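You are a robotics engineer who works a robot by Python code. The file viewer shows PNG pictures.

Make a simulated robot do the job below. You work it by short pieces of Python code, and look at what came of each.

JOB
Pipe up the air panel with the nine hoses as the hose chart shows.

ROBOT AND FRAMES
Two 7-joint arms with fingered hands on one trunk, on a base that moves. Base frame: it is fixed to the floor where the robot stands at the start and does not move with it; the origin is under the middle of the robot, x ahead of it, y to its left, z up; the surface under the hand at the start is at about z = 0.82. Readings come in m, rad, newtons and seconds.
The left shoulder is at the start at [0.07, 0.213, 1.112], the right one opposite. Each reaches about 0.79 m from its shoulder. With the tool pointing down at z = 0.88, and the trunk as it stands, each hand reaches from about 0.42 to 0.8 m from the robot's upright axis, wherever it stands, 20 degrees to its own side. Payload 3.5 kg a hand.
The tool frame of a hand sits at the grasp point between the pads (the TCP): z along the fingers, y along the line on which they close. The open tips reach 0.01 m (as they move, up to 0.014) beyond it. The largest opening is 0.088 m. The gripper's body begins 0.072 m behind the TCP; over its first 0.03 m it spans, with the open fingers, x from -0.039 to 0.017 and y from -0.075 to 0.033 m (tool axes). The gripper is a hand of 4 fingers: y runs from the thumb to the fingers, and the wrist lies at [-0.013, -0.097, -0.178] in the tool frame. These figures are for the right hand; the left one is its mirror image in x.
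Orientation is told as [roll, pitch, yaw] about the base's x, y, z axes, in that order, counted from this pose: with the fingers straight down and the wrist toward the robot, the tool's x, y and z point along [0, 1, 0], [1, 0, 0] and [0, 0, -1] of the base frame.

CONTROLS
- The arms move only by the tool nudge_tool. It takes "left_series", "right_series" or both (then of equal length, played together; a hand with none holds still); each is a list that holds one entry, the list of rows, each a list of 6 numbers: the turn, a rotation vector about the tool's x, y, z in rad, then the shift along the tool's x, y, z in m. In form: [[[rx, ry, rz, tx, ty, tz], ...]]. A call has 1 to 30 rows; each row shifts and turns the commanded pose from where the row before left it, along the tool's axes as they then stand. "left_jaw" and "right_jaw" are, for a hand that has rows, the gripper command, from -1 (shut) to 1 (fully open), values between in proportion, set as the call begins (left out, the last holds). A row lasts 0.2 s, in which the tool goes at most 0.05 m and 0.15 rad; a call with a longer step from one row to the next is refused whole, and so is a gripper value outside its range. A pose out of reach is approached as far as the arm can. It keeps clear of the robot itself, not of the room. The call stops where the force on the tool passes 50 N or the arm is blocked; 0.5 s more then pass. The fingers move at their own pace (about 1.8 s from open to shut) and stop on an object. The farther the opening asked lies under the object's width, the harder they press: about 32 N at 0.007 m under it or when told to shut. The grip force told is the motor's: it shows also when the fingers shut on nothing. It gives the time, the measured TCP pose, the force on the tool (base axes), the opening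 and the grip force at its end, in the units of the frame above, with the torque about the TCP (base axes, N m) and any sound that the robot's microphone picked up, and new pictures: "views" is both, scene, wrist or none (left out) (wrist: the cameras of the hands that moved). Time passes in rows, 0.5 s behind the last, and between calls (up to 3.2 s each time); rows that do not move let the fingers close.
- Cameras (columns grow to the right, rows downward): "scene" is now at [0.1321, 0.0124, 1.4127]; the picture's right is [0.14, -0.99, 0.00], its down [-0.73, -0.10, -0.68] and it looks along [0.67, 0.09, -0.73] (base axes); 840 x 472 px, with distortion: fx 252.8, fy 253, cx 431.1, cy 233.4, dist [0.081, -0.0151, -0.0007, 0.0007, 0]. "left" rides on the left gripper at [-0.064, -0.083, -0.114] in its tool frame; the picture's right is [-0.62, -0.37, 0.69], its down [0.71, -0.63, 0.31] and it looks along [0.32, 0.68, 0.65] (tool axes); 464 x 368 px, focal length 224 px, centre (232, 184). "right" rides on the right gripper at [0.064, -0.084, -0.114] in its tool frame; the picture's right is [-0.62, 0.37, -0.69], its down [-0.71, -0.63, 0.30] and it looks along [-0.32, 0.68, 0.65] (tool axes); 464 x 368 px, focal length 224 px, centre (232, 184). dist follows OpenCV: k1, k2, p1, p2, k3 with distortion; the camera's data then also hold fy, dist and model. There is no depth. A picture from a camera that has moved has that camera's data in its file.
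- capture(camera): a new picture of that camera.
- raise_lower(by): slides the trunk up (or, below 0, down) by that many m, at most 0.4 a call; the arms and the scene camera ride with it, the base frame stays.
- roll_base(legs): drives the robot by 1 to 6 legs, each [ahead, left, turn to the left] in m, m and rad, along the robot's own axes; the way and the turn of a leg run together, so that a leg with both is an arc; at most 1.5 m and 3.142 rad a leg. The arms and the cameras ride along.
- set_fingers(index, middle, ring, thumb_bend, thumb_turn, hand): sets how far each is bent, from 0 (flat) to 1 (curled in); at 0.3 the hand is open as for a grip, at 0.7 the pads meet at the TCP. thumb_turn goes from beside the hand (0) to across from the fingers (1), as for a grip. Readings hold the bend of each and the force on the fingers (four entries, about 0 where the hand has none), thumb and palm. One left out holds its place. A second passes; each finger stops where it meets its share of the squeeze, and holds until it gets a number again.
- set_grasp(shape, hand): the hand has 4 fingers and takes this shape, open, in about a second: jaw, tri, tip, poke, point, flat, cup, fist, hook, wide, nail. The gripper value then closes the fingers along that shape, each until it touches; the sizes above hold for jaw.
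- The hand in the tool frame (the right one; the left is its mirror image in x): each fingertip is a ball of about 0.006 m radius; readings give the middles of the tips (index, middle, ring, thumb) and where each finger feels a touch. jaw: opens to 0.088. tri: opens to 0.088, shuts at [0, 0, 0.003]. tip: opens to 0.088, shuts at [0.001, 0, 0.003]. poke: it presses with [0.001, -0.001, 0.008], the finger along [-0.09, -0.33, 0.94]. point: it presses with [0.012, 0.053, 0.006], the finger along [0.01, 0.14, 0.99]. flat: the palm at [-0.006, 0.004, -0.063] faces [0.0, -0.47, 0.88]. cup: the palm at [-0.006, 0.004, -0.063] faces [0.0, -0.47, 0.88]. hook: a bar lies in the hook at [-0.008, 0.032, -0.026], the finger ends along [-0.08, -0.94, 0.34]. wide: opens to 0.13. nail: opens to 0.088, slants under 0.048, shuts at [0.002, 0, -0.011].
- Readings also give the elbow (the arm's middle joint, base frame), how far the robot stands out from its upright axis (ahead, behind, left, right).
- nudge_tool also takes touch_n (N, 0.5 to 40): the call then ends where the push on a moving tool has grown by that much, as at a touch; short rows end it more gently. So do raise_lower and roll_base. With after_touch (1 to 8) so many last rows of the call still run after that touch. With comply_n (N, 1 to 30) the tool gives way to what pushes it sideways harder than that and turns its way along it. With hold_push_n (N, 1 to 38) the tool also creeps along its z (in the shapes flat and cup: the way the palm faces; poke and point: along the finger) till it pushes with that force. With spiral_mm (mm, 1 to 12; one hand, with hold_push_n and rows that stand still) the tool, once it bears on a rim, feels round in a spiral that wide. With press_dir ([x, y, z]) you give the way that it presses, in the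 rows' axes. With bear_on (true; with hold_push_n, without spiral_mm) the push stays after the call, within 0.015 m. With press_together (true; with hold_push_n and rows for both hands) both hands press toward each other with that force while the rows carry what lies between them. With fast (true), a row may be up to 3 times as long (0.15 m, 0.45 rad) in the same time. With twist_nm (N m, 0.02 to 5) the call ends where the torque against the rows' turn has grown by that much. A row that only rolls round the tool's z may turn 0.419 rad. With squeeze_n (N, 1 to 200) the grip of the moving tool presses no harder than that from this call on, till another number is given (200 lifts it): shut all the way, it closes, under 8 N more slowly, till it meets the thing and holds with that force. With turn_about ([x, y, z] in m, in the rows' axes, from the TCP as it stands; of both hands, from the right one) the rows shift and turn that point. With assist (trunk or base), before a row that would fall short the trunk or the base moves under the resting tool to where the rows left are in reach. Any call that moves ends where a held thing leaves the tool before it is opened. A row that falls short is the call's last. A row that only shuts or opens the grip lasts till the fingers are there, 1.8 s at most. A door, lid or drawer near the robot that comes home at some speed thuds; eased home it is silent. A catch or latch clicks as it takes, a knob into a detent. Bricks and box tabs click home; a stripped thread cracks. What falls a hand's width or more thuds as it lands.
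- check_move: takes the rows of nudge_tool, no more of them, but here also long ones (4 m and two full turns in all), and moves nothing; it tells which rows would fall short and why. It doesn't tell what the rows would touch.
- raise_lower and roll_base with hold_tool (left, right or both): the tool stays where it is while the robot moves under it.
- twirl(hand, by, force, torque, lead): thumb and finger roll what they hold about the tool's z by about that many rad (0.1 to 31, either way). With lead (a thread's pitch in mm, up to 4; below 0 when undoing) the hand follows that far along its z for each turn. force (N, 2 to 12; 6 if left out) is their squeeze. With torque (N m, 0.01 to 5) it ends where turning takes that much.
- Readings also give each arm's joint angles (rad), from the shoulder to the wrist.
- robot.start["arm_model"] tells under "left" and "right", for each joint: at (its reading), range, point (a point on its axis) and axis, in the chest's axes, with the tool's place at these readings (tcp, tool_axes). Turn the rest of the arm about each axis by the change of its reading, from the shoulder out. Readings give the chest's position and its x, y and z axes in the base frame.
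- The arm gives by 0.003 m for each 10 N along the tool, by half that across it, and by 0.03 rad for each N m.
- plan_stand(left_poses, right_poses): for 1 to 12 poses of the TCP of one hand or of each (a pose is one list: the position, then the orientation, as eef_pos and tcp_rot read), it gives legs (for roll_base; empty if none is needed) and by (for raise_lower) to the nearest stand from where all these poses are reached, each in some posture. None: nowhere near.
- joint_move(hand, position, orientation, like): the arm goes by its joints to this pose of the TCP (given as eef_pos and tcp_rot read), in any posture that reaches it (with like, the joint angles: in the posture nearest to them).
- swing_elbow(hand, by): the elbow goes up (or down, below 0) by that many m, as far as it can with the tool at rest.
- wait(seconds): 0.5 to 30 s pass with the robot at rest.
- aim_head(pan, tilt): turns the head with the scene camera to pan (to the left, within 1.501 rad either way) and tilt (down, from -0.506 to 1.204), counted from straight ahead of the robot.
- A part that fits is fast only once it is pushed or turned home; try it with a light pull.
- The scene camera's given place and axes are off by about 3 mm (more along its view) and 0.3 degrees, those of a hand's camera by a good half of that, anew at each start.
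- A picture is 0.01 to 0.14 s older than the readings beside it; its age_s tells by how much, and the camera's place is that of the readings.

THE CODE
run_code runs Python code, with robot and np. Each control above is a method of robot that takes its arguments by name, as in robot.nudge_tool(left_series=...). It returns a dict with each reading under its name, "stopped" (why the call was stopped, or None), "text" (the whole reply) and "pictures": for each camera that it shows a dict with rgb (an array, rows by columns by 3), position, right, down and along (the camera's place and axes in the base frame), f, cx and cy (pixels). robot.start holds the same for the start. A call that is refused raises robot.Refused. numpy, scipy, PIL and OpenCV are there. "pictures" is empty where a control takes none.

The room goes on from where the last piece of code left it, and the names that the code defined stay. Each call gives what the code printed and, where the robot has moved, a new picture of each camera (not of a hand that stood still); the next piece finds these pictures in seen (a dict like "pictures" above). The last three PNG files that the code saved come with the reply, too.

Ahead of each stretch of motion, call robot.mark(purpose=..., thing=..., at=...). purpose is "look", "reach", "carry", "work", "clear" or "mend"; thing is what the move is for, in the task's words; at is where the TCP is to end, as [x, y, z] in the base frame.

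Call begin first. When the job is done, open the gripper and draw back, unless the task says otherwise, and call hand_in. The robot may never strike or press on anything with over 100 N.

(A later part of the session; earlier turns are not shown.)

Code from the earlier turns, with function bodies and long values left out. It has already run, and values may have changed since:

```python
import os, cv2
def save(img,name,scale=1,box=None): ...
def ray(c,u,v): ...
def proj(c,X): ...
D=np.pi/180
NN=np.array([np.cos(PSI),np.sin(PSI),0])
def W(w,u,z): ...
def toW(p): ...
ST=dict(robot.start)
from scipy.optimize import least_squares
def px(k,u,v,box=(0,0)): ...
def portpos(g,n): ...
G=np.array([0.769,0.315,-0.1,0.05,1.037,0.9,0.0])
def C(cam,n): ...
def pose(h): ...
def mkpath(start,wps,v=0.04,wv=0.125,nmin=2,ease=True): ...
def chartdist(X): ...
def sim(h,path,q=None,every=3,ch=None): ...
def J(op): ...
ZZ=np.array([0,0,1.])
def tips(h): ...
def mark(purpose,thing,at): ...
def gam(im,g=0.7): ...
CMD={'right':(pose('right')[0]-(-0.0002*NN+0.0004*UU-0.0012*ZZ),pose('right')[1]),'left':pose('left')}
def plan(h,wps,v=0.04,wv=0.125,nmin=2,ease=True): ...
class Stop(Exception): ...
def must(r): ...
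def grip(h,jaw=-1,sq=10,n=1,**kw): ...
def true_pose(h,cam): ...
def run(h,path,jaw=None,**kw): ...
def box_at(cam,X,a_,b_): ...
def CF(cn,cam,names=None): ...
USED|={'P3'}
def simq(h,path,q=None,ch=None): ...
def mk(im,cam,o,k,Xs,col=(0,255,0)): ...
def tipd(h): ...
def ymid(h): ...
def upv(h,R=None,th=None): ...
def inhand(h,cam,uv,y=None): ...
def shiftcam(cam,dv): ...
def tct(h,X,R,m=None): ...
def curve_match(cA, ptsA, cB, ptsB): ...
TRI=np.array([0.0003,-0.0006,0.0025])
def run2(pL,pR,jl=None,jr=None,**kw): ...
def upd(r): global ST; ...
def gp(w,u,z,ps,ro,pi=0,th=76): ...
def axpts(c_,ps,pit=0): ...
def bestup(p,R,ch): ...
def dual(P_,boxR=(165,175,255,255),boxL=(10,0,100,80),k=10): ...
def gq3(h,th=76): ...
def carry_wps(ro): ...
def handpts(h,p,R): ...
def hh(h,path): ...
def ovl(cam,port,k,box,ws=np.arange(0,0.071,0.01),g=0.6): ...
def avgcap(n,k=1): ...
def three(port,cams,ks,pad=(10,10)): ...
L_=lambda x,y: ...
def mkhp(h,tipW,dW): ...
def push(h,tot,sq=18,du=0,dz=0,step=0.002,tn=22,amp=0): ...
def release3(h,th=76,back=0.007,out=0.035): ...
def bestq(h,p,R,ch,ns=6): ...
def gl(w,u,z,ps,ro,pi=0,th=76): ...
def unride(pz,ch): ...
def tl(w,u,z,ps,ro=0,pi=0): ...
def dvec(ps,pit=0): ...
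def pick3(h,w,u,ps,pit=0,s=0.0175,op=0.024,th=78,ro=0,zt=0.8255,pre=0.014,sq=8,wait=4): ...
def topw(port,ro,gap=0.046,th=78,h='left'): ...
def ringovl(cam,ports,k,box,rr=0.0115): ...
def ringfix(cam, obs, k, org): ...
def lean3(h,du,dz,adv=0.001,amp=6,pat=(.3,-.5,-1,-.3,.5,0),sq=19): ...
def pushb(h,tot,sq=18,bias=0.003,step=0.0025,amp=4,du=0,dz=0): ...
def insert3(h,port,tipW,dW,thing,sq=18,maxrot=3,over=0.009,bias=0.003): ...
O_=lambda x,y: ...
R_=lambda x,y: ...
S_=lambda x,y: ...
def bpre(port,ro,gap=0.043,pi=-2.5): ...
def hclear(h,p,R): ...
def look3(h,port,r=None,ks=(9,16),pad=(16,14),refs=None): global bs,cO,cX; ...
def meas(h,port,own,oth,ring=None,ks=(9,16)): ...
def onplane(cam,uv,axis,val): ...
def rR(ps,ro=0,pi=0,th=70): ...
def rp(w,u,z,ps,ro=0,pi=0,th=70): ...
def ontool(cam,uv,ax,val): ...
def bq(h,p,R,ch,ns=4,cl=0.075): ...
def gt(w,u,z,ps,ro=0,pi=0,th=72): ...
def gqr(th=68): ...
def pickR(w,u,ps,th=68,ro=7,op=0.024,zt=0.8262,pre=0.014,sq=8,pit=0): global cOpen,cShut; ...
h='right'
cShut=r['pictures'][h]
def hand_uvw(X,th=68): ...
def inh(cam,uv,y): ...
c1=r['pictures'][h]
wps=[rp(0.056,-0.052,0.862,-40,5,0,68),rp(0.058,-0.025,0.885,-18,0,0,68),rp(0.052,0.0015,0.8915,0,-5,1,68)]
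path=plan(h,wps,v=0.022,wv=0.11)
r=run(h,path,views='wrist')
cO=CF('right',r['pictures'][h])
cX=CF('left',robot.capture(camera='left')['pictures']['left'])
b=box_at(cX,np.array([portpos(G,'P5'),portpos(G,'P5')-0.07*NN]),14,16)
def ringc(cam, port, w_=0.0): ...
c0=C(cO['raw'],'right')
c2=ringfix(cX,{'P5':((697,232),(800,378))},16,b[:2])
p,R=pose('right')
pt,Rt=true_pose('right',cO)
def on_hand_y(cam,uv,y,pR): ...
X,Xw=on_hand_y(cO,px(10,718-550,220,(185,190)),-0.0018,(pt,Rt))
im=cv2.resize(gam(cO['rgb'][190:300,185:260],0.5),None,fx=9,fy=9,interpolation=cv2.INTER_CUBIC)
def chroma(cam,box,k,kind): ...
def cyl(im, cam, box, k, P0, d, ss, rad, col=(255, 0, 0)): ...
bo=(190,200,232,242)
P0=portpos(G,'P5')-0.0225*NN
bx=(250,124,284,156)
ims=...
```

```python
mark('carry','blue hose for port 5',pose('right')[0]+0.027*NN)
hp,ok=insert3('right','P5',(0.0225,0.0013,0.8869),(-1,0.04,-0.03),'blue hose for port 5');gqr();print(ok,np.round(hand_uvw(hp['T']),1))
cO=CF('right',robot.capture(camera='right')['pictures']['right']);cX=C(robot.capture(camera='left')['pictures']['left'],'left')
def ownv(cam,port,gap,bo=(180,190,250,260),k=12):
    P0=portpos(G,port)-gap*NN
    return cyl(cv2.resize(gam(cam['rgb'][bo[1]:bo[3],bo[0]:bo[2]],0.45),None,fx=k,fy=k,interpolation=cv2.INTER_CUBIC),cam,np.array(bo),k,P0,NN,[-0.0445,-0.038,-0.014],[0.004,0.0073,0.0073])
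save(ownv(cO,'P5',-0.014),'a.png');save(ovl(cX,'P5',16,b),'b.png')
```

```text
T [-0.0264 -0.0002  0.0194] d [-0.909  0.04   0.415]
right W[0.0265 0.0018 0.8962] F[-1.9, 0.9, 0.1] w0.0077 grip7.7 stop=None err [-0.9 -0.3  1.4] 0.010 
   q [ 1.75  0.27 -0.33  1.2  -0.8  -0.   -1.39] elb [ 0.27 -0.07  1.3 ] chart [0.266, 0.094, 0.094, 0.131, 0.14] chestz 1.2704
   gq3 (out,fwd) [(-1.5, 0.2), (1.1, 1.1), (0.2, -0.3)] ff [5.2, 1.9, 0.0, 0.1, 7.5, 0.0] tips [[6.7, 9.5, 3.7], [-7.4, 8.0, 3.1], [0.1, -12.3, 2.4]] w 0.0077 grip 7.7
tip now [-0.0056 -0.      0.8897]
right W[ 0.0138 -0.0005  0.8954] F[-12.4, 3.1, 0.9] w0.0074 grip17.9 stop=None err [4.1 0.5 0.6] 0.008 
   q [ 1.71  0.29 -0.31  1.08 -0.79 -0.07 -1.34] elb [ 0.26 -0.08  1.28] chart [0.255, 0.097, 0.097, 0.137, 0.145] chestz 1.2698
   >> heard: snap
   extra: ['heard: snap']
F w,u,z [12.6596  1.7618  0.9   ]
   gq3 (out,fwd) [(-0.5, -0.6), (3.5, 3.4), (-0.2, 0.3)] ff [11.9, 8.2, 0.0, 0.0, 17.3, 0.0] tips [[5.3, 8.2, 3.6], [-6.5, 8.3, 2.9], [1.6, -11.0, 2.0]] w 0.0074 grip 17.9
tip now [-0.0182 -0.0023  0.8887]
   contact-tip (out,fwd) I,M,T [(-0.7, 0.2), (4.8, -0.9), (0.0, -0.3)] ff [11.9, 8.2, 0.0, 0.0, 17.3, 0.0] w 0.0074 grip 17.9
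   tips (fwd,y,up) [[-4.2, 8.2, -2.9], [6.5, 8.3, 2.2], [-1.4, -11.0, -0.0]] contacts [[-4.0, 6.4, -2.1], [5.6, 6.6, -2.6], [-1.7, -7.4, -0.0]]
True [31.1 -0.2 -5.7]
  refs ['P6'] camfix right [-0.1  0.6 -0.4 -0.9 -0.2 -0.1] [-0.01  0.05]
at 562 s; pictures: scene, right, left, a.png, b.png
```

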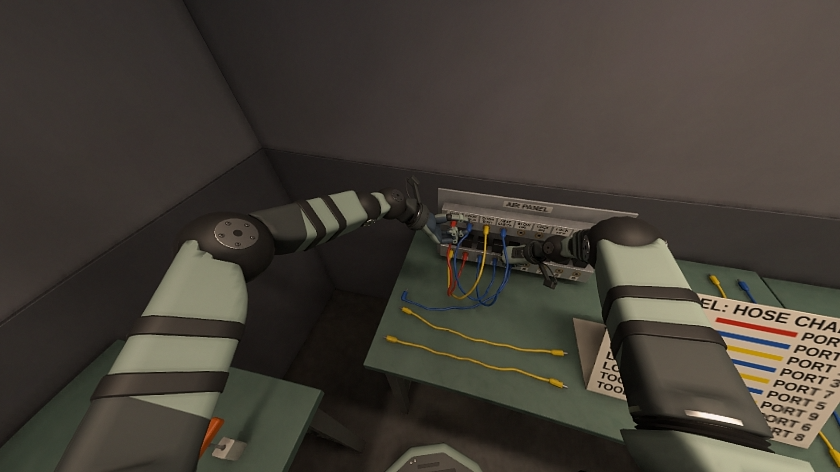

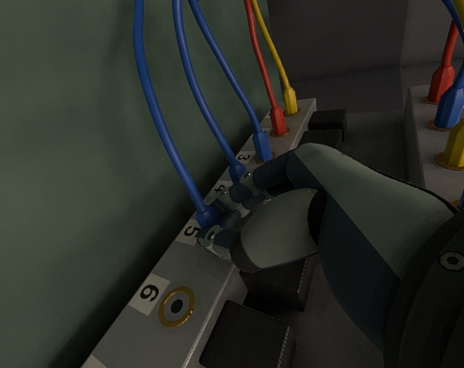

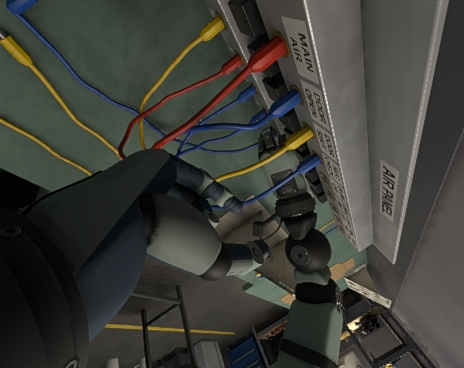

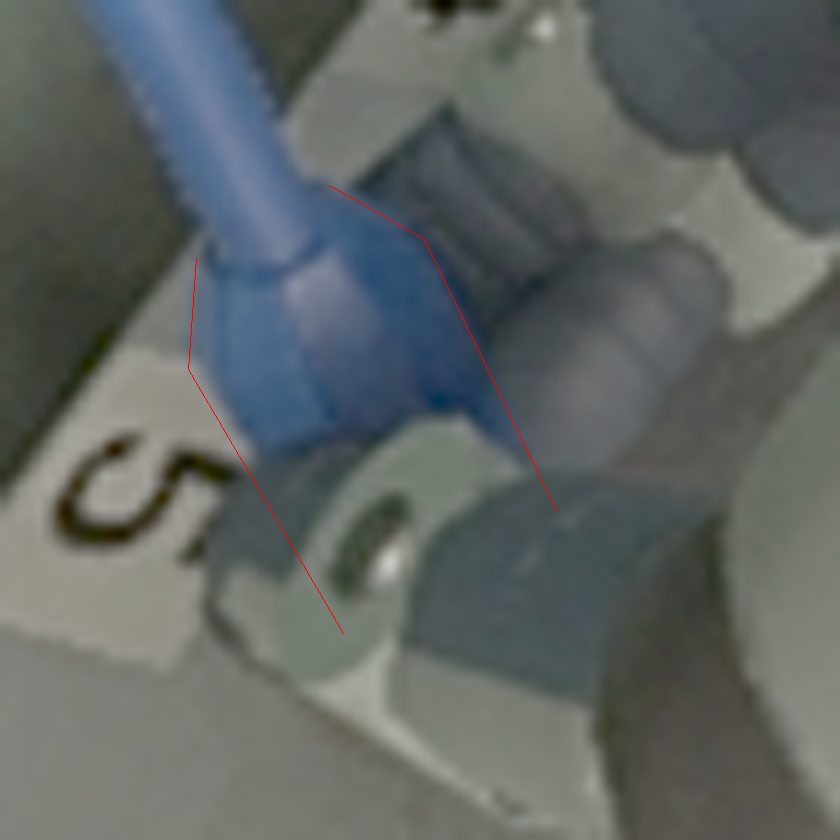

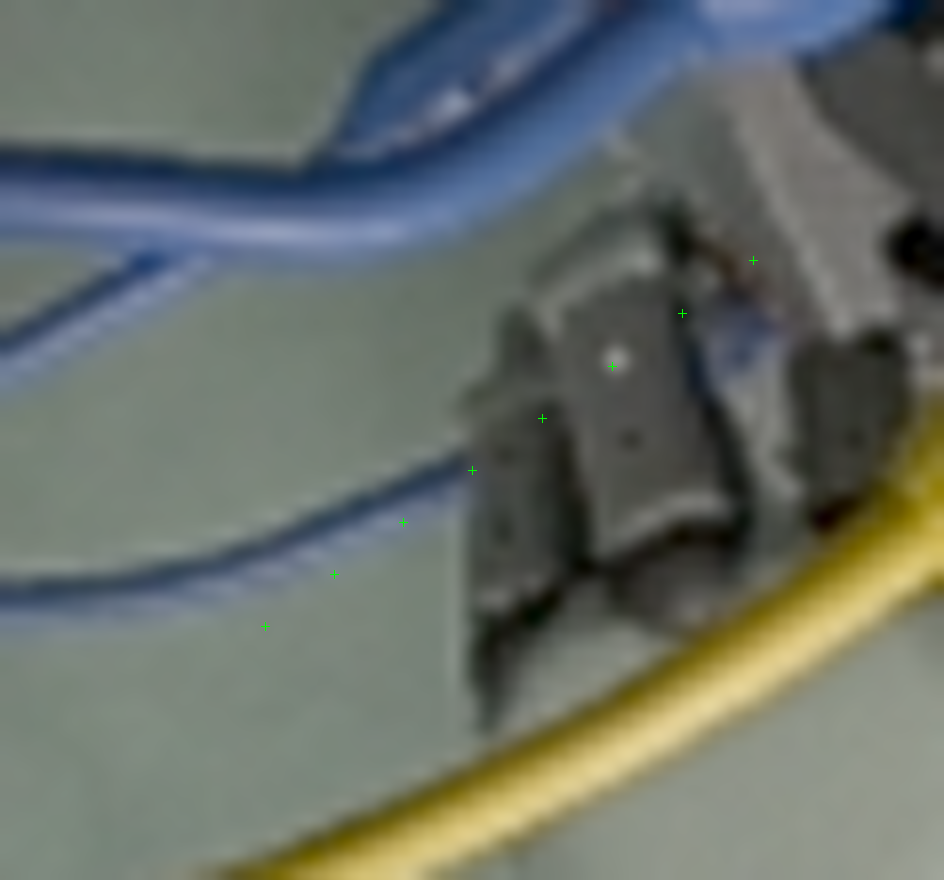

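```python
USED.append('P5') if isinstance(USED,list) else USED.add('P5')
rel=release3('right',112)
wps=[rp(0.10,-0.03,0.93,-20,-3,0,68),rp(0.19,-0.10,0.895,-65,3,0,67),rp(0.2365,-0.127,0.858,-82,5.5,0,66)]
path=mkpath(rel[-1],wps,v=0.04,wv=0.125);print(len(path));q=sim('right',rel+path,every=3);print([hclear('right',*x) for x in path[::2]])
mark('clear','blue hose for port 5',rel[-1][0]);must(run('right',rel,jaw=J(0.022)))
mark('reach','yellow hose for port 9',path[-1][0]);r=run('right',plan('right',wps),views='wrist');must(r)
cB=C(r['pictures']['right'],'right');save(gam(cB['rgb'],0.7),'a.png',2.5)
```

```text
13
2 [ 1.73  0.28 -0.32  1.13 -0.79 -0.04 -1.35] e0.000 m0.68 elb [ 0.27 -0.08  1.29] chart [0.261, 0.098, 0.098, 0.136, 0.144]
5 [ 1.92  0.23 -0.38  1.42 -0.78  0.04 -1.38] e0.000 m0.63 elb [ 0.27 -0.07  1.34] chart [0.312, 0.116, 0.114, 0.125, 0.129]
8 [ 2.04  0.23 -0.39  1.86 -0.67  0.4  -1.3 ] e0.000 m0.63 elb [ 0.28 -0.07  1.37] chart [0.342, 0.127, 0.115, 0.114, 0.137]
11 [ 2.03  0.26 -0.33  2.07 -0.48  0.75 -1.06] e0.000 m0.44 elb [ 0.28 -0.08  1.37] chart [0.337, 0.152, 0.14, 0.113, 0.16]
14 [ 1.96  0.33 -0.11  2.18  0.09  1.03 -0.49] e0.000 m0.34 elb [ 0.28 -0.09  1.35] chart [0.31, 0.184, 0.165, 0.098, 0.176]
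17 [1.59 0.65 0.5  2.12 1.22 1.21 0.23] e0.000 m0.24 elb [ 0.28 -0.16  1.25] chart [0.207, 0.19, 0.182, 0.079, 0.182]
[(0.121, 0.021), (0.107, 0.063), (0.082, 0.09), (0.068, 0.111), (0.065, 0.136), (0.058, 0.173), (0.046, 0.198)]
right W[0.0301 0.0021 0.9381] F[-0.1, 0.2, -0.3] w0.0237 grip0.1 stop=None err [-0.3 -0.4  1.9] 0.007 
   q [ 1.89  0.24 -0.38  1.32 -0.81 -0.02 -1.39] elb [ 0.27 -0.07  1.33] chart [0.302, 0.12, 0.119, 0.134, 0.131] chestz 1.271
right W[ 0.2362 -0.1275  0.859 ] F[-0.3, 0.7, -0.3] w0.0237 grip0.0 stop=None err [-0.1 -1.3 -1.5] 0.002 
   q [1.55 0.72 0.56 2.12 1.21 1.26 0.14] elb [ 0.28 -0.18  1.25] chart [0.204, 0.184, 0.182, 0.077, 0.181] chestz 1.2747
at 567 s; pictures: scene, right, left, a.png
```

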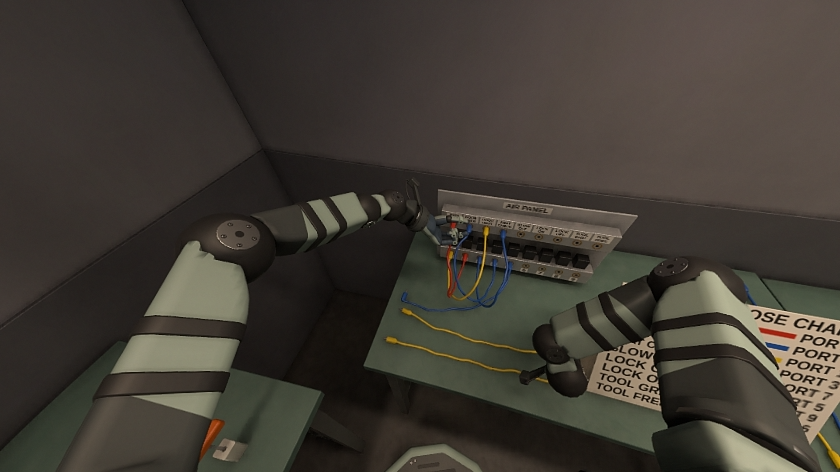

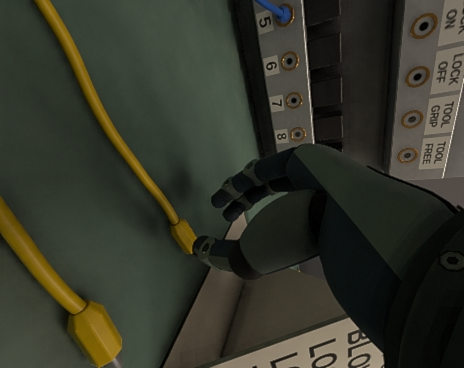

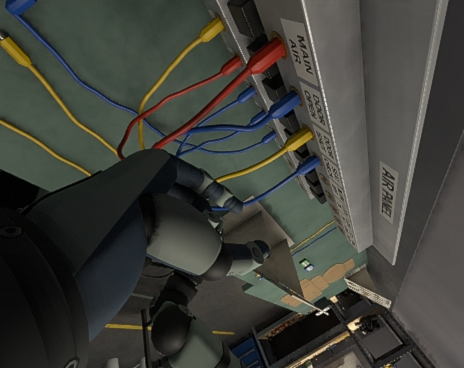

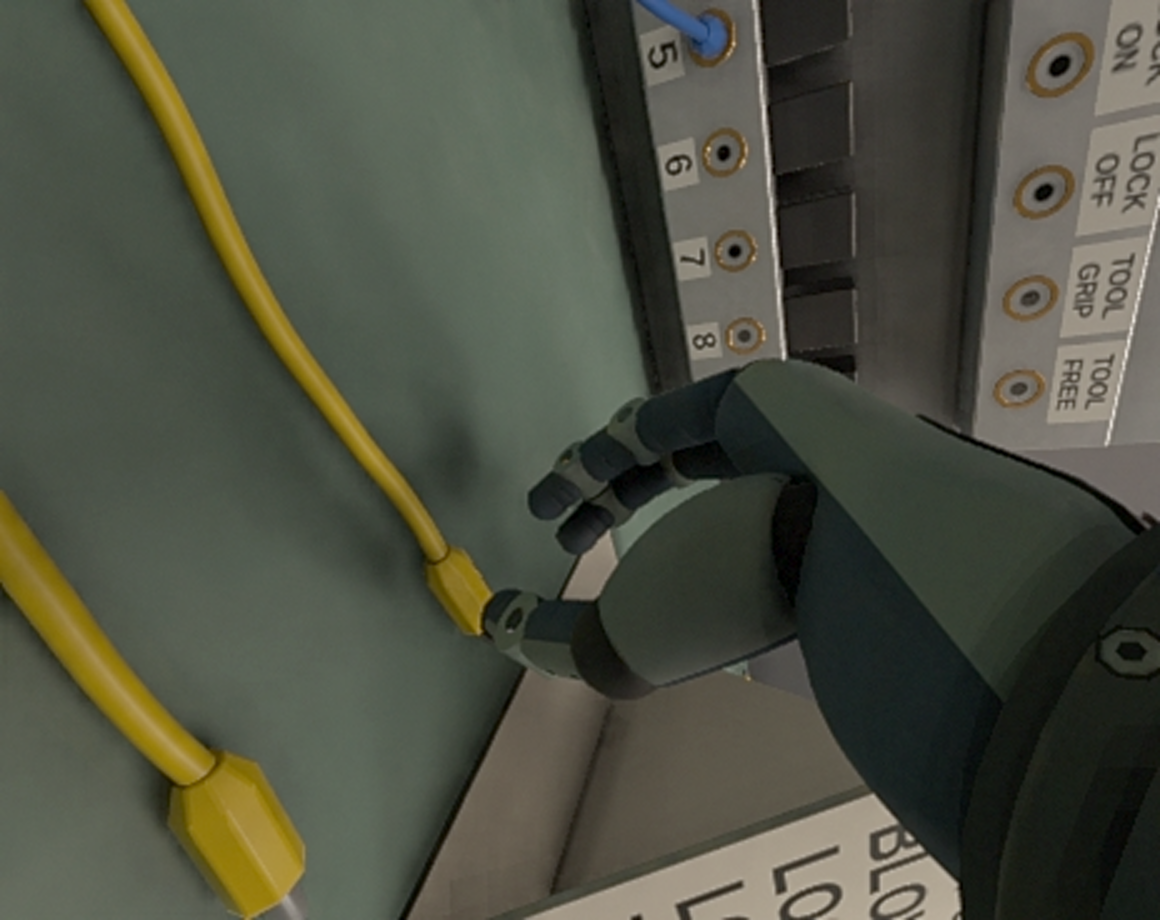

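```python
def plugverts(F,d,roll):
    up=ZZ-(ZZ@d)*d;up/=np.linalg.norm(up);lf=np.cross(up,d);a_=roll+np.pi/8+np.arange(8)*np.pi/4;ring=np.outer(np.cos(a_),up)+np.outer(np.sin(a_),lf)
    return np.vstack([F+0.00758*ring,F-0.024*d+0.00758*ring,F-0.0305*d+0.0041*ring])
def drawplug(cam,F,d,roll,box,k,g=0.5):
    im=cv2.resize(gam(cam['rgb'][box[1]:box[3],box[0]:box[2]],g),None,fx=k,fy=k,interpolation=cv2.INTER_CUBIC)
    V=(proj(cam,plugverts(F,d,roll))-box[:2]+.5)*k-.5;hull=cv2.convexHull(np.round(V).astype(np.int32));cv2.polylines(im,[hull],True,(255,0,0),1)
    for v in V[8:]: cv2.circle(im,tuple(int(x) for x in np.round(v)),1,(255,255,255),-1)
    return im
def silfit(cam,kind,unp,x0,st,prior=None,thumbs=()):
    F,d,ro=unp(x0);V=proj(cam,plugverts(F,d,ro));box=np.array([int(V[:,0].min())-7,int(V[:,1].min())-7,int(V[:,0].max())+8,int(V[:,1].max())+8]);box=np.clip(box,0,[464,368,464,368])
    a_=cam['rgb'][box[1]:box[3],box[0]:box[2]].astype(np.float32)
    if kind=='yellow': m=((a_[...,0]+a_[...,1])/2-a_[...,2])/(a_.mean(2)+6);lo,hi=0.22,0.75
    else: m=(a_[...,2]-a_[...,0])/(a_.mean(2)+4);lo,hi=0.2,0.6
    m=np.clip((m-lo)/(hi-lo),0,1);yy,xx=np.mgrid[box[1]:box[3],box[0]:box[2]];P_=np.stack([xx,yy],-1).astype(float)
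    def sd(x):
        V=proj(cam,plugverts(*unp(x)));H=V[cv2.convexHull(V.astype(np.float32),returnPoints=False)[:,0]];c_=H.mean(0);E=np.roll(H,-1,0)-H;N_=np.stack([E[:,1],-E[:,0]],1);N_/=np.linalg.norm(N_,axis=1)[:,None]+1e-9
        N_*=np.sign(((H-c_)*N_).sum(1))[:,None];return (np.einsum('yxk,ek->yxe',P_,N_)-(H*N_).sum(1)).max(2)
    def seg(A_,B_):
        t=np.clip(((P_-A_)@(B_-A_))/((B_-A_)@(B_-A_)+1e-9),0,1);return np.linalg.norm(P_-A_-t[...,None]*(B_-A_),axis=2)
    x=np.array(x0,float)
    for it in range(3):
        F,d,ro=unp(x);J_=proj(cam,np.array([F-0.031*d,F-0.06*d]));sc=224/((F-cam['position'])@cam['along'])
        wt=(seg(J_[0],J_[1])>0.0056*sc).astype(float)
        for A_,B_,r_ in thumbs: wt*=seg(np.array(A_,float),np.array(B_,float))>r_
        f_=lambda z:np.r_[(wt*(np.clip(0.5-sd(x+z*st)/1.6,0,1)-m)).ravel(),prior(x+z*st) if prior else []]
        s=least_squares(f_,np.zeros(len(x)),diff_step=None,loss='soft_l1',f_scale=0.4,jac=lambda z:np.stack([(f_(z+0.5*e)-f_(z-0.5*e)) for e in np.eye(len(x))],1));x=x+s.x*st
    im=drawplug(cam,*unp(x),box,16);wv=cv2.resize((m*(0.4+0.6*wt)*255+(1-wt)*40).clip(0,255).astype(np.uint8),None,fx=16,fy=16,interpolation=cv2.INTER_NEAREST)
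    return x,s.cost,np.hstack([im,np.repeat(wv[...,None],3,2)])
def thumb_mask(cam):
    p,R=pose('right');t=np.array(ST['right_fingertips'])[3];uv=proj(cam,np.array([p+R@t]))[0]
    return [(uv+[1.5,1],uv+[30,0],12.0)]
def tabfit(cam,kind,w,u,ps,z=0.8268):
    unp=lambda x:(W(x[0],x[1],z),dvec(x[2]),x[3]*D);out=[]
    for ro in (0,20): out.append(silfit(cam,kind,unp,[w,u,ps,ro],np.array([3e-4,3e-4,1,4]),thumbs=thumb_mask(cam)))
    x,c_,im=min(out,key=lambda o:o[1]);print('front face',np.round(x,4),'cost',round(c_,1));save(im,'a.png');return x
j_=onplane(cB,px(2.5,438,556),2,0.8268);f_=onplane(cB,px(2.5,480,620),2,0.8268);print(j_,f_,np.degrees(np.arctan2(f_[1]-j_[1],j_[0]-f_[0])))
ps0=np.degrees(np.arctan2(f_[1]-j_[1],j_[0]-f_[0]));F0=toW(W(*j_)+0.0305*dvec(ps0))
x=tabfit(cB,'yellow',F0[0],F0[1],ps0);_=CF('right',cB if 'raw' not in cB else cB['raw']) if False else None
```

```text
[ 0.2387 -0.1233  0.8268] [ 0.2338 -0.1533  0.8268] -80.77275773038949
front face [  0.2332  -0.1523 -79.4656  -8.8533] cost 2.0
at 567 s; pictures: a.png
```

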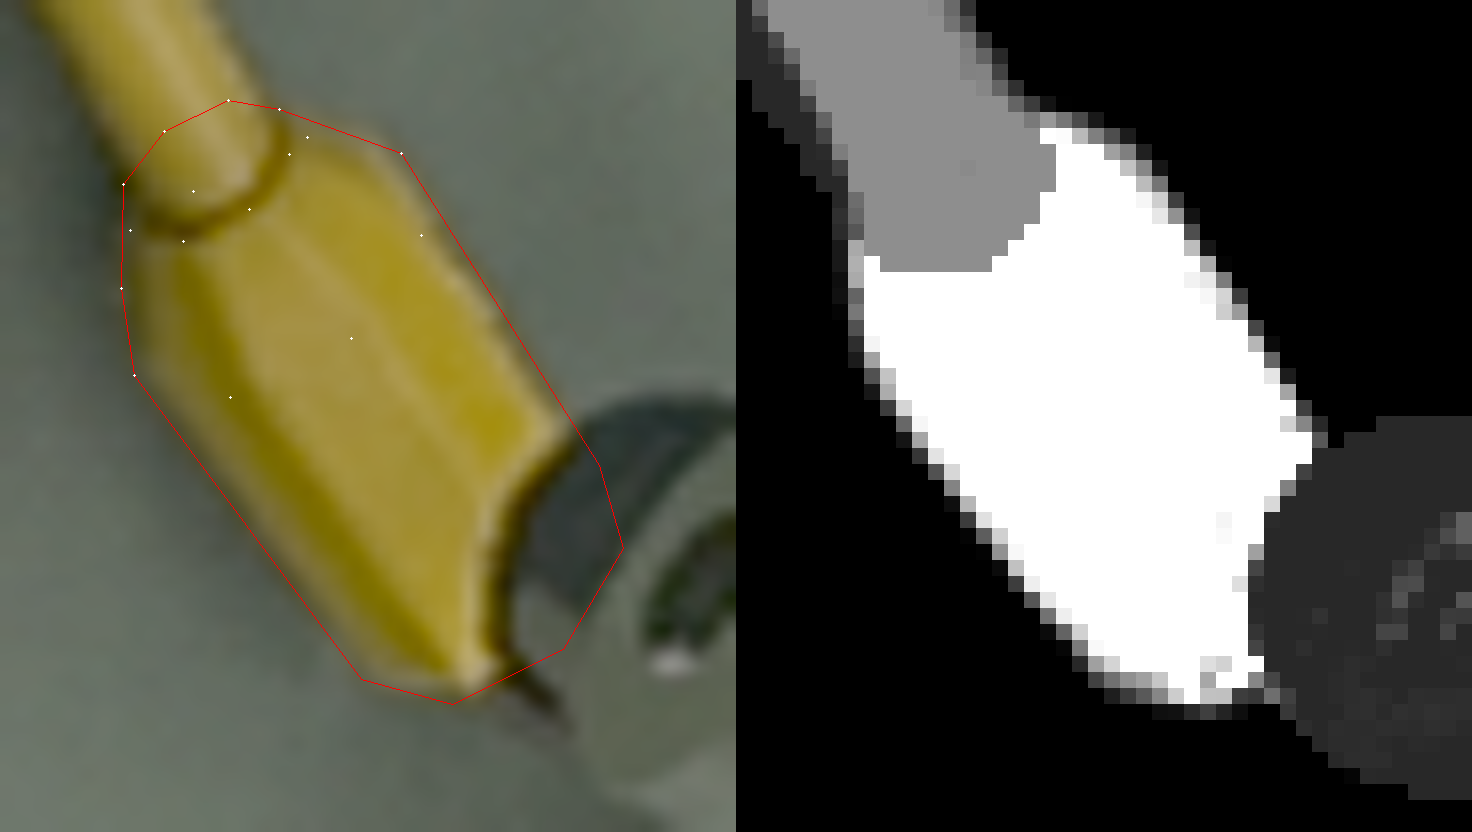

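```python
def pickR(x,s=0.0183,th=66,ro=5.5,op=0.0205,zt=0.8255,pre=0.013,sq=8):
    h='right';R=rR(x[2],ro,0,th);X=W(x[0],x[1],zt+0.0012)-s*dvec(x[2])+0.0006*dvec(x[2]+90);pg=tct(h,X,R);want=pg.copy()
    if CMD[h][0][2]>pg[2]+pre+0.002:
        off=0.6*(CMD[h][0]-pose(h)[0]);off[2]=0;must(run(h,plan(h,[(pg+off+pre*ZZ,R)],v=0.01,nmin=3,ease=False),jaw=J(op)))
    print('   above',np.round(toW(tips(h))[[0,1,3]],4).tolist(),ST[h+'_width'])
    if ST[h+'_width']>op+0.006: raise Stop('still wide')
    off=0.4*(CMD[h][0]-pose(h)[0]);off[2]=0;pg=pg+off
    r=run(h,plan(h,[(pg,R)],v=0.004,ease=False),touch_n=3.5);zz=toW(tips(h))[[0,1,3]];print('   down',np.round(zz,4).tolist(),ST['right_finger forces'],'off',np.round(toW(pose(h)[0])-toW(want),4))
    if zz[:,2].min()>0.8305: raise Stop('not down')
    r=grip(h,sq=sq,n=3,views='wrist');gqr(th);global cShut;cShut=r['pictures'][h];print(np.round(toW(tips(h))[[0,1,3]],4).tolist())
    save(cv2.resize(gam(cShut['rgb'][190:245,185:240],0.5),None,fx=14,fy=14,interpolation=cv2.INTER_CUBIC),'a.png');return r
r=pickR(x)
```

```text
right W[ 0.2368 -0.1339  0.8417] F[-0.4, -0.3, 0.0] w0.0195 grip0.1 stop=None err [ 1.  -1.  -0.5] 0.006 
   q [1.62 0.57 0.28 2.09 0.81 1.25 0.02] elb [ 0.27 -0.14  1.26] chart [0.215, 0.186, 0.168, 0.071, 0.168] chestz 1.2747
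   above [[0.2212, -0.1255, 0.8364], [0.2198, -0.1387, 0.8432], [0.2517, -0.1369, 0.8382]] 0.0195
right W[ 0.2378 -0.1328  0.8322] F[0.1, 0.4, 1.8] w0.0206 grip0.2 stop=stopped in row 4 (right hand): the force on the tool changed by as much as was asked; the commanded pose now lies on the row's line, as far along as the tool got err [2.4 0.3 3. ] 0.006 
   q [1.59 0.55 0.28 2.06 0.79 1.25 0.02] elb [ 0.27 -0.14  1.25] chart [0.209, 0.184, 0.165, 0.073, 0.167] chestz 1.2747
   down [[0.2223, -0.1244, 0.8269], [0.2208, -0.1376, 0.8337], [0.2539, -0.1364, 0.8285]] [0.6, 0.1, 0.1, 0.0, 0.0, 0.0] off [0.0021 0.0006 0.003 ]
right W[ 0.236  -0.1339  0.833 ] F[0.9, 0.7, 2.9] w0.0065 grip7.9 stop=None 
   q [1.59 0.55 0.27 2.06 0.78 1.24 0.02] elb [ 0.27 -0.14  1.25] chart [0.211, 0.184, 0.165, 0.072, 0.166] chestz 1.2747
   tips [0.0076, 0.0103, 0.0036] [-0.0011, -0.0109, 0.0018] ff [7.5, 3.5, 0.1, 0.0, 8.4, 0.0] touch [[0.008, 0.0078, 0.006], [-0.0065, 0.0054, 0.0052], None, [0.0, -0.0071, 0.0034]] t 571.2
   contact-tip (out,fwd) I,M,T [(2.4, 0.6), (2.5, 0.8), (1.9, -0.4)] ff [7.5, 3.5, 0.1, 0.0, 8.4, 0.0] w 0.0065 grip 7.9
   tips (fwd,y,up) [[-6.2, 10.3, -4.0], [6.5, 8.8, 2.8], [1.0, -10.9, 1.2]] contacts [[-5.6, 7.8, -6.3], [7.3, 5.4, 0.3], [0.6, -7.1, -0.7]]
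[[0.2263, -0.1265, 0.8277], [0.2261, -0.1395, 0.8342], [0.2462, -0.1375, 0.8307]]
at 571 s; pictures: scene, right, left, a.png
```

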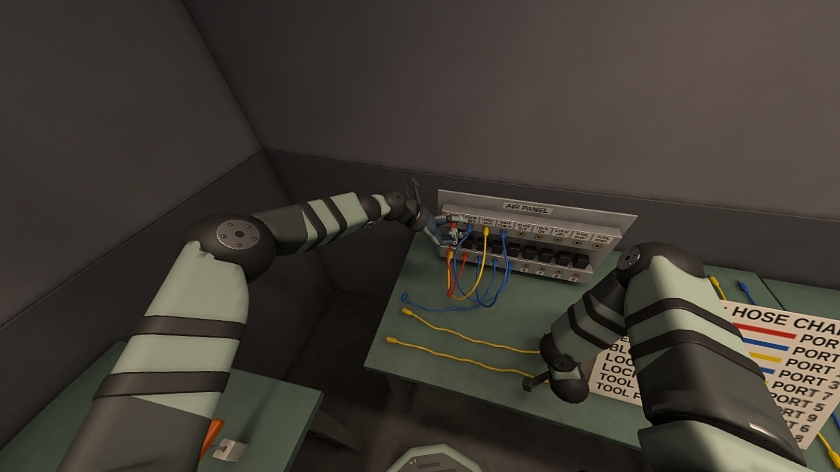

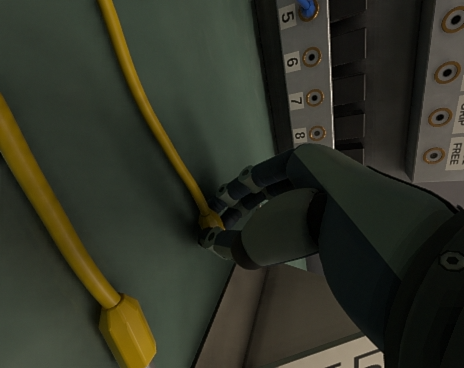

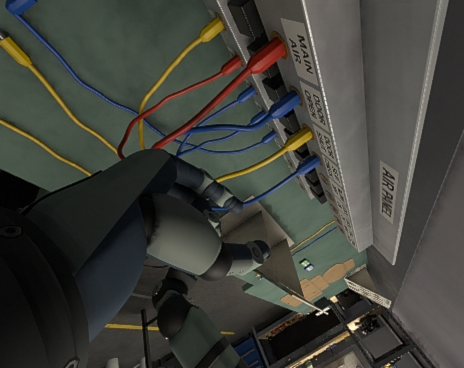

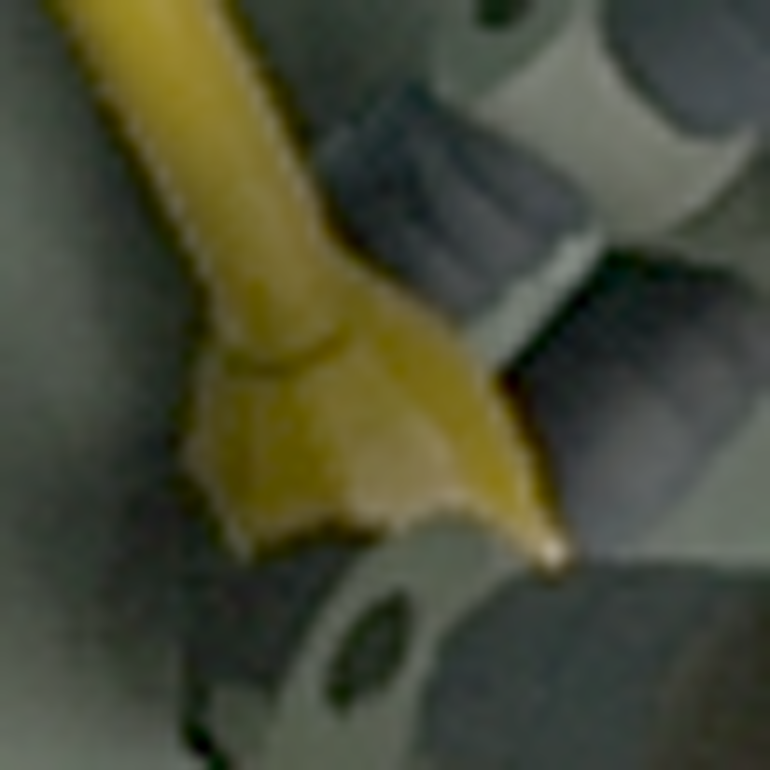

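```python
print('joint',hand_uvw(inh(cShut,px(14,272,318,(185,190)),-0.0008),66))
p0,R0_=CMD[h];mark('carry','yellow hose for port 9',rp(0.05,-0.2,0.8884,0,-48,0,66)[0])
r=run(h,[(p0+dz*ZZ,R0_) for dz in (0.003,0.006,0.009,0.009)],views='wrist');gqr(66);c1=r['pictures'][h]
save(np.hstack([cv2.resize(gam(c_['rgb'][190:245,185:240],0.5),None,fx=12,fy=12,interpolation=cv2.INTER_CUBIC) for c_ in (cShut,c1)]),'a.png')
```

```text
joint [-12.631   -0.8     -5.0294]
right W[ 0.237  -0.1341  0.8411] F[0.3, 0.5, -0.8] w0.0043 grip5.5 stop=None err [-0.8 -1.3 -0.1] 0.004 
   q [1.62 0.57 0.28 2.09 0.81 1.25 0.02] elb [ 0.27 -0.14  1.26] chart [0.215, 0.186, 0.168, 0.07, 0.168] chestz 1.2747
   contact-tip (out,fwd) I,M,T [(-1.3, 1.3), (2.8, 0.1), (1.5, 1.6)] ff [4.1, 2.1, 0.0, 0.0, 6.4, 0.0] w 0.0043 grip 5.5
   tips (fwd,y,up) [[-6.4, 11.2, -4.6], [6.5, 8.8, 2.8], [-0.1, -10.6, -0.5]] contacts [[-5.1, 7.5, -3.3], [6.7, 5.1, 0.0], [1.5, -6.7, -1.9]]
at 572 s; pictures: scene, right, a.png
```

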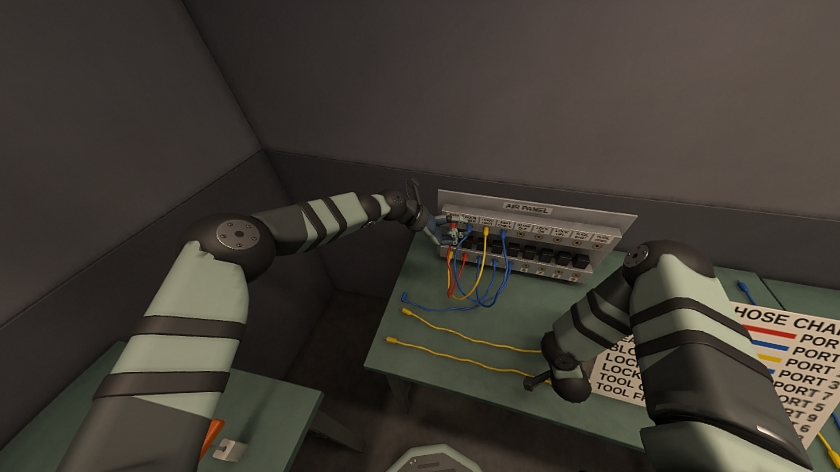

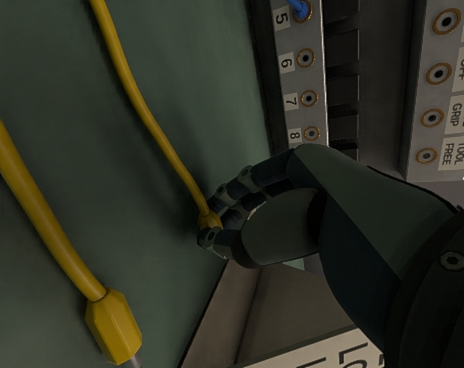

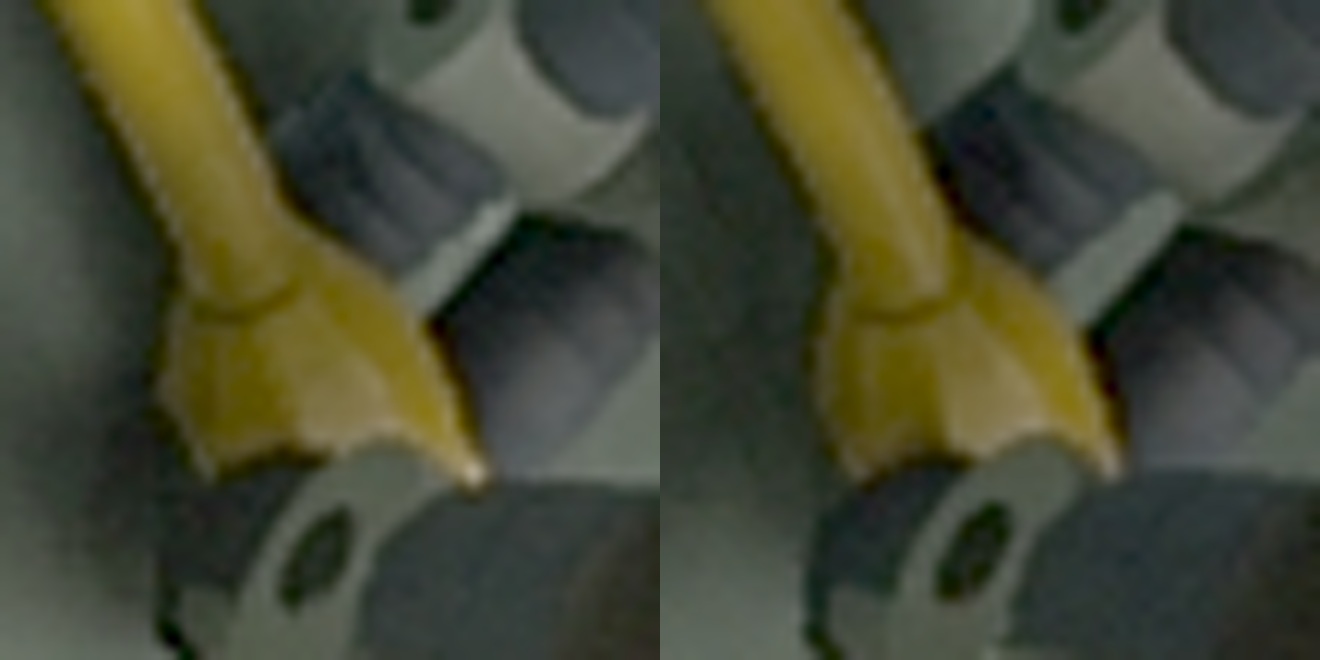

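```python
r=upd(robot.wait(seconds=1.0));gqr(66);c2_=robot.capture(camera='right')['pictures']['right']
save(np.hstack([cv2.resize(gam(c_['rgb'][190:245,185:240],0.5),None,fx=10,fy=10,interpolation=cv2.INTER_CUBIC) for c_ in (cShut,c1,c2_)]),'a.png')
```

```text
contact-tip (out,fwd) I,M,T [(-0.2, 1.4), (4.3, 0.4), (1.1, 1.0)] ff [4.1, 2.0, 0.0, 0.0, 6.4, 0.0] w 0.0044 grip 5.5
   tips (fwd,y,up) [[-6.4, 11.2, -4.6], [6.5, 8.8, 2.8], [-0.1, -10.6, -0.5]] contacts [[-4.9, 7.2, -4.4], [6.9, 5.4, -1.5], [0.9, -7.3, -1.6]]
at 573 s; pictures: scene, left, a.png
```

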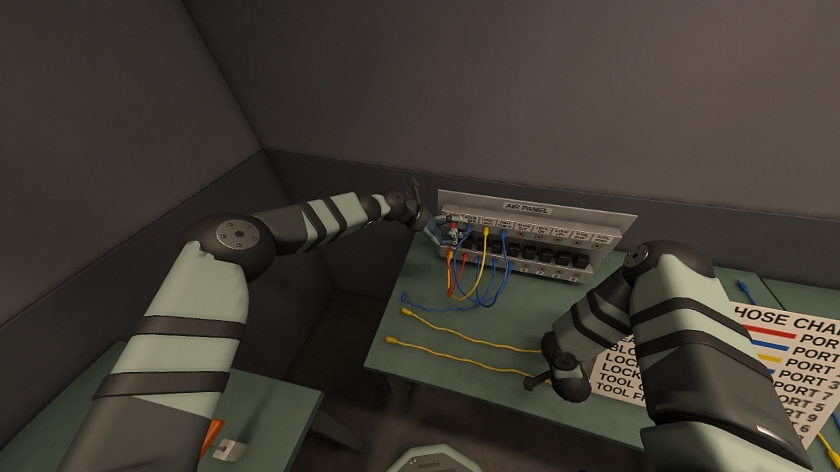

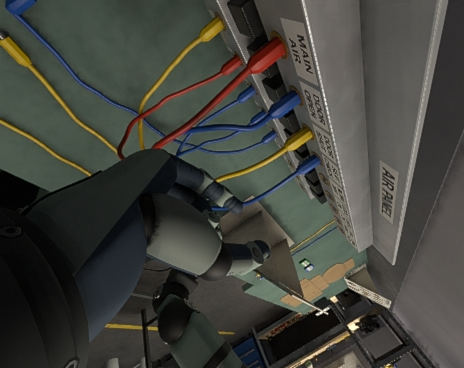

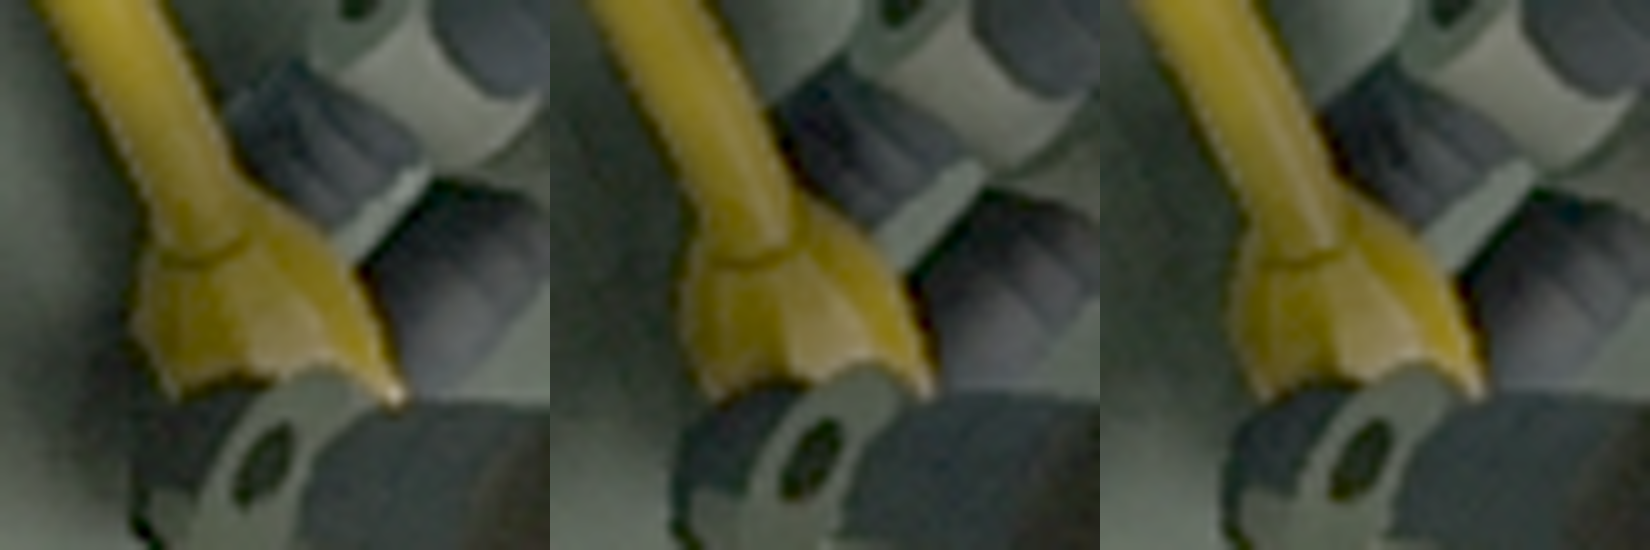

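```python
def handfit(raw,kind,th,x0=None,cam=None):
    c_=C(raw,'right');p,R=pose('right');t_=th*D;up=np.array([-np.cos(t_),0,-np.sin(t_)]);fw=np.array([-np.sin(t_),0,np.cos(t_)]);B=np.stack([fw,[0,1,0],up],1)
    org=TRI*[1,0,1];T=(np.array(ST['right_fingertips'])[[0,1,3]]-org)@B*1000;ff=np.array(ST['right_finger forces'])[[0,1,4]]
    def loc(x):
        d=np.array([np.cos(x[4]*D)*np.cos(x[3]*D),np.cos(x[4]*D)*np.sin(x[3]*D),np.sin(x[4]*D)]);return np.array([0,x[1],x[2]])+x[0]*d,d
    def unp(x): F,d=loc(x);return p+R@(org+B@F/1000),R@B@d,x[5]*D
    def dist(x): F,d=loc(x);v=T-F;s=v@d;return np.linalg.norm(v-np.outer(s,d),axis=1),s
    def prior(x):
        r_,s=dist(x);want=np.array([10.2,11.3,11.85])-0.25*(ff-[4.6,2.1,6.8])-0.3*np.maximum(0,-s-24.5);return np.r_[(r_-want)/0.6*0.5,x[3]/40,(x[4]+3)/30]
    out=[silfit(c_,kind,unp,np.r_[x0[:5] if x0 is not None else [18,-1.3,-4.2,0,-3],ro],np.array([.3,.3,.3,1,1,4]),prior=prior,thumbs=thumb_mask(c_)) for ro in (0,15,30)]
    for o in out: print('  ',np.round(o[0],1),round(o[1],2))
    x,c0,im=min(out,key=lambda o:o[1]);F,d=loc(x);print('tip',np.round(F+14*d,1),'joint',np.round(F-30.5*d,1),'dist',np.round(dist(x),1).tolist());save(im,'a.png')
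    return dict(T=org+B@(F+14*d)/1000,d=B@d,x=x)
hf=handfit(c2_,'yellow',66)
```

```text
[19.1  0.8 -5.1  6.6  0.8 14.3] 5.75
   [19.1  0.8 -5.1  6.6  0.8 14.3] 6.36
   [19.2  0.7 -4.9  0.2  6.8 21.3] 5.08
tip [33.   0.8 -1. ] joint [-11.2   0.6  -6.2] dist [[10.6, 10.6, 12.1], [-25.4, -11.8, -18.8]]
at 573 s; pictures: a.png
```

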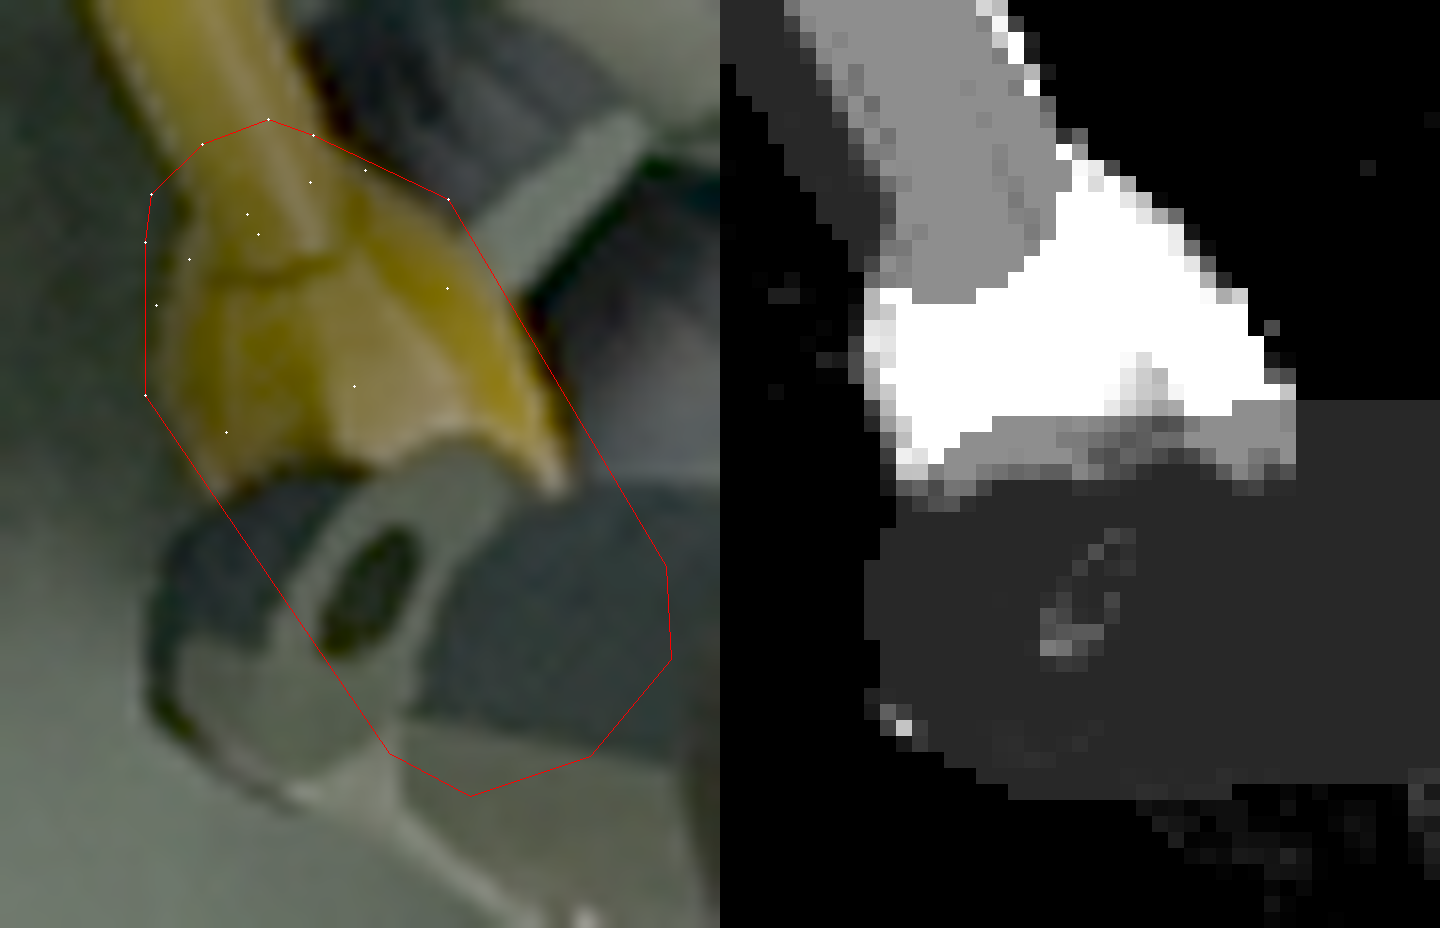

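```python
def camclear(p,R):
    c_=p+R@np.array([0.064,-0.084,-0.114]);v=R@np.array([-0.32,0.68,0.65]);return round(float(min(chartdist(c_),chartdist(c_-0.022*v))),3)
for ro in (-48,-56,-64):
    wps=[rp(0.20,-0.13,0.875,-68,-8,0,66),rp(0.11,-0.14,0.893,-35,ro*0.65,0,66),rp(0.06,-0.175,0.893,-10,ro*0.93,0,66),rp(0.047,-0.197,0.891,0,ro,0,66)]
    path=plan(h,wps,v=0.028,wv=0.11);print(ro,len(path),simq(h,path),'cam',[camclear(*x) for x in path[-8:]],'hand',[hclear(h,*x)[0] for x in path[::2]],min(hh(h,path)))
q=sim(h,path,every=3)
```

```text
-48 17 (array([ 1.7591,  0.1405, -0.5667,  1.3445, -0.3365, -0.0978, -1.6   ]), 0.39, 0.075, 0.0) cam [0.093, 0.083, 0.072, 0.057, 0.043, 0.029, 0.021, 0.021] hand [0.041, 0.049, 0.039, 0.043, 0.043, 0.051, 0.047, 0.028, 0.005] 0.245
-56 18 (array([ 1.7198,  0.0531, -0.5643,  1.3406, -0.1981, -0.1232, -1.5648]), 0.39, 0.099, 0.0) cam [0.099, 0.091, 0.082, 0.071, 0.059, 0.046, 0.034, 0.03] hand [0.041, 0.049, 0.041, 0.047, 0.046, 0.057, 0.057, 0.058, 0.027] 0.241
-64 19 (array([ 1.6626, -0.0275, -0.5737,  1.3123, -0.0707, -0.1708, -1.5273]), 0.37, 0.118, 0.0) cam [0.106, 0.1, 0.093, 0.085, 0.075, 0.063, 0.05, 0.045] hand [0.041, 0.049, 0.042, 0.049, 0.049, 0.055, 0.067, 0.068, 0.057, 0.036] 0.222
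2 [ 1.92  0.26 -0.17  2.1   0.14  0.84 -0.39] e0.000 m0.41 elb [ 0.27 -0.07  1.34] chart [0.312, 0.174, 0.146, 0.077, 0.158]
5 [ 1.98  0.18 -0.24  1.94  0.03  0.45 -0.66] e0.000 m0.57 elb [ 0.28 -0.05  1.36] chart [0.339, 0.158, 0.124, 0.088, 0.141]
8 [ 1.95  0.11 -0.29  1.73 -0.01  0.09 -0.88] e0.000 m0.51 elb [ 0.28 -0.03  1.36] chart [0.343, 0.152, 0.118, 0.102, 0.122]
11 [ 1.86  0.05 -0.35  1.5  -0.03 -0.17 -1.08] e0.000 m0.45 elb [ 0.28 -0.01  1.33] chart [0.332, 0.157, 0.132, 0.122, 0.106]
14 [ 1.76 -0.01 -0.45  1.36 -0.04 -0.25 -1.29] e0.000 m0.40 elb [0.28 0.   1.3 ] chart [0.32, 0.157, 0.141, 0.133, 0.086]
17 [ 1.67 -0.03 -0.56  1.31 -0.07 -0.19 -1.5 ] e0.000 m0.37 elb [0.28 0.01 1.28] chart [0.307, 0.141, 0.127, 0.124, 0.06]
18 [ 1.66 -0.03 -0.57  1.31 -0.07 -0.17 -1.53] e0.000 m0.37 elb [0.28 0.01 1.28] chart [0.305, 0.137, 0.124, 0.121, 0.056]
at 573 s; pictures: none, as the robot has not moved
```

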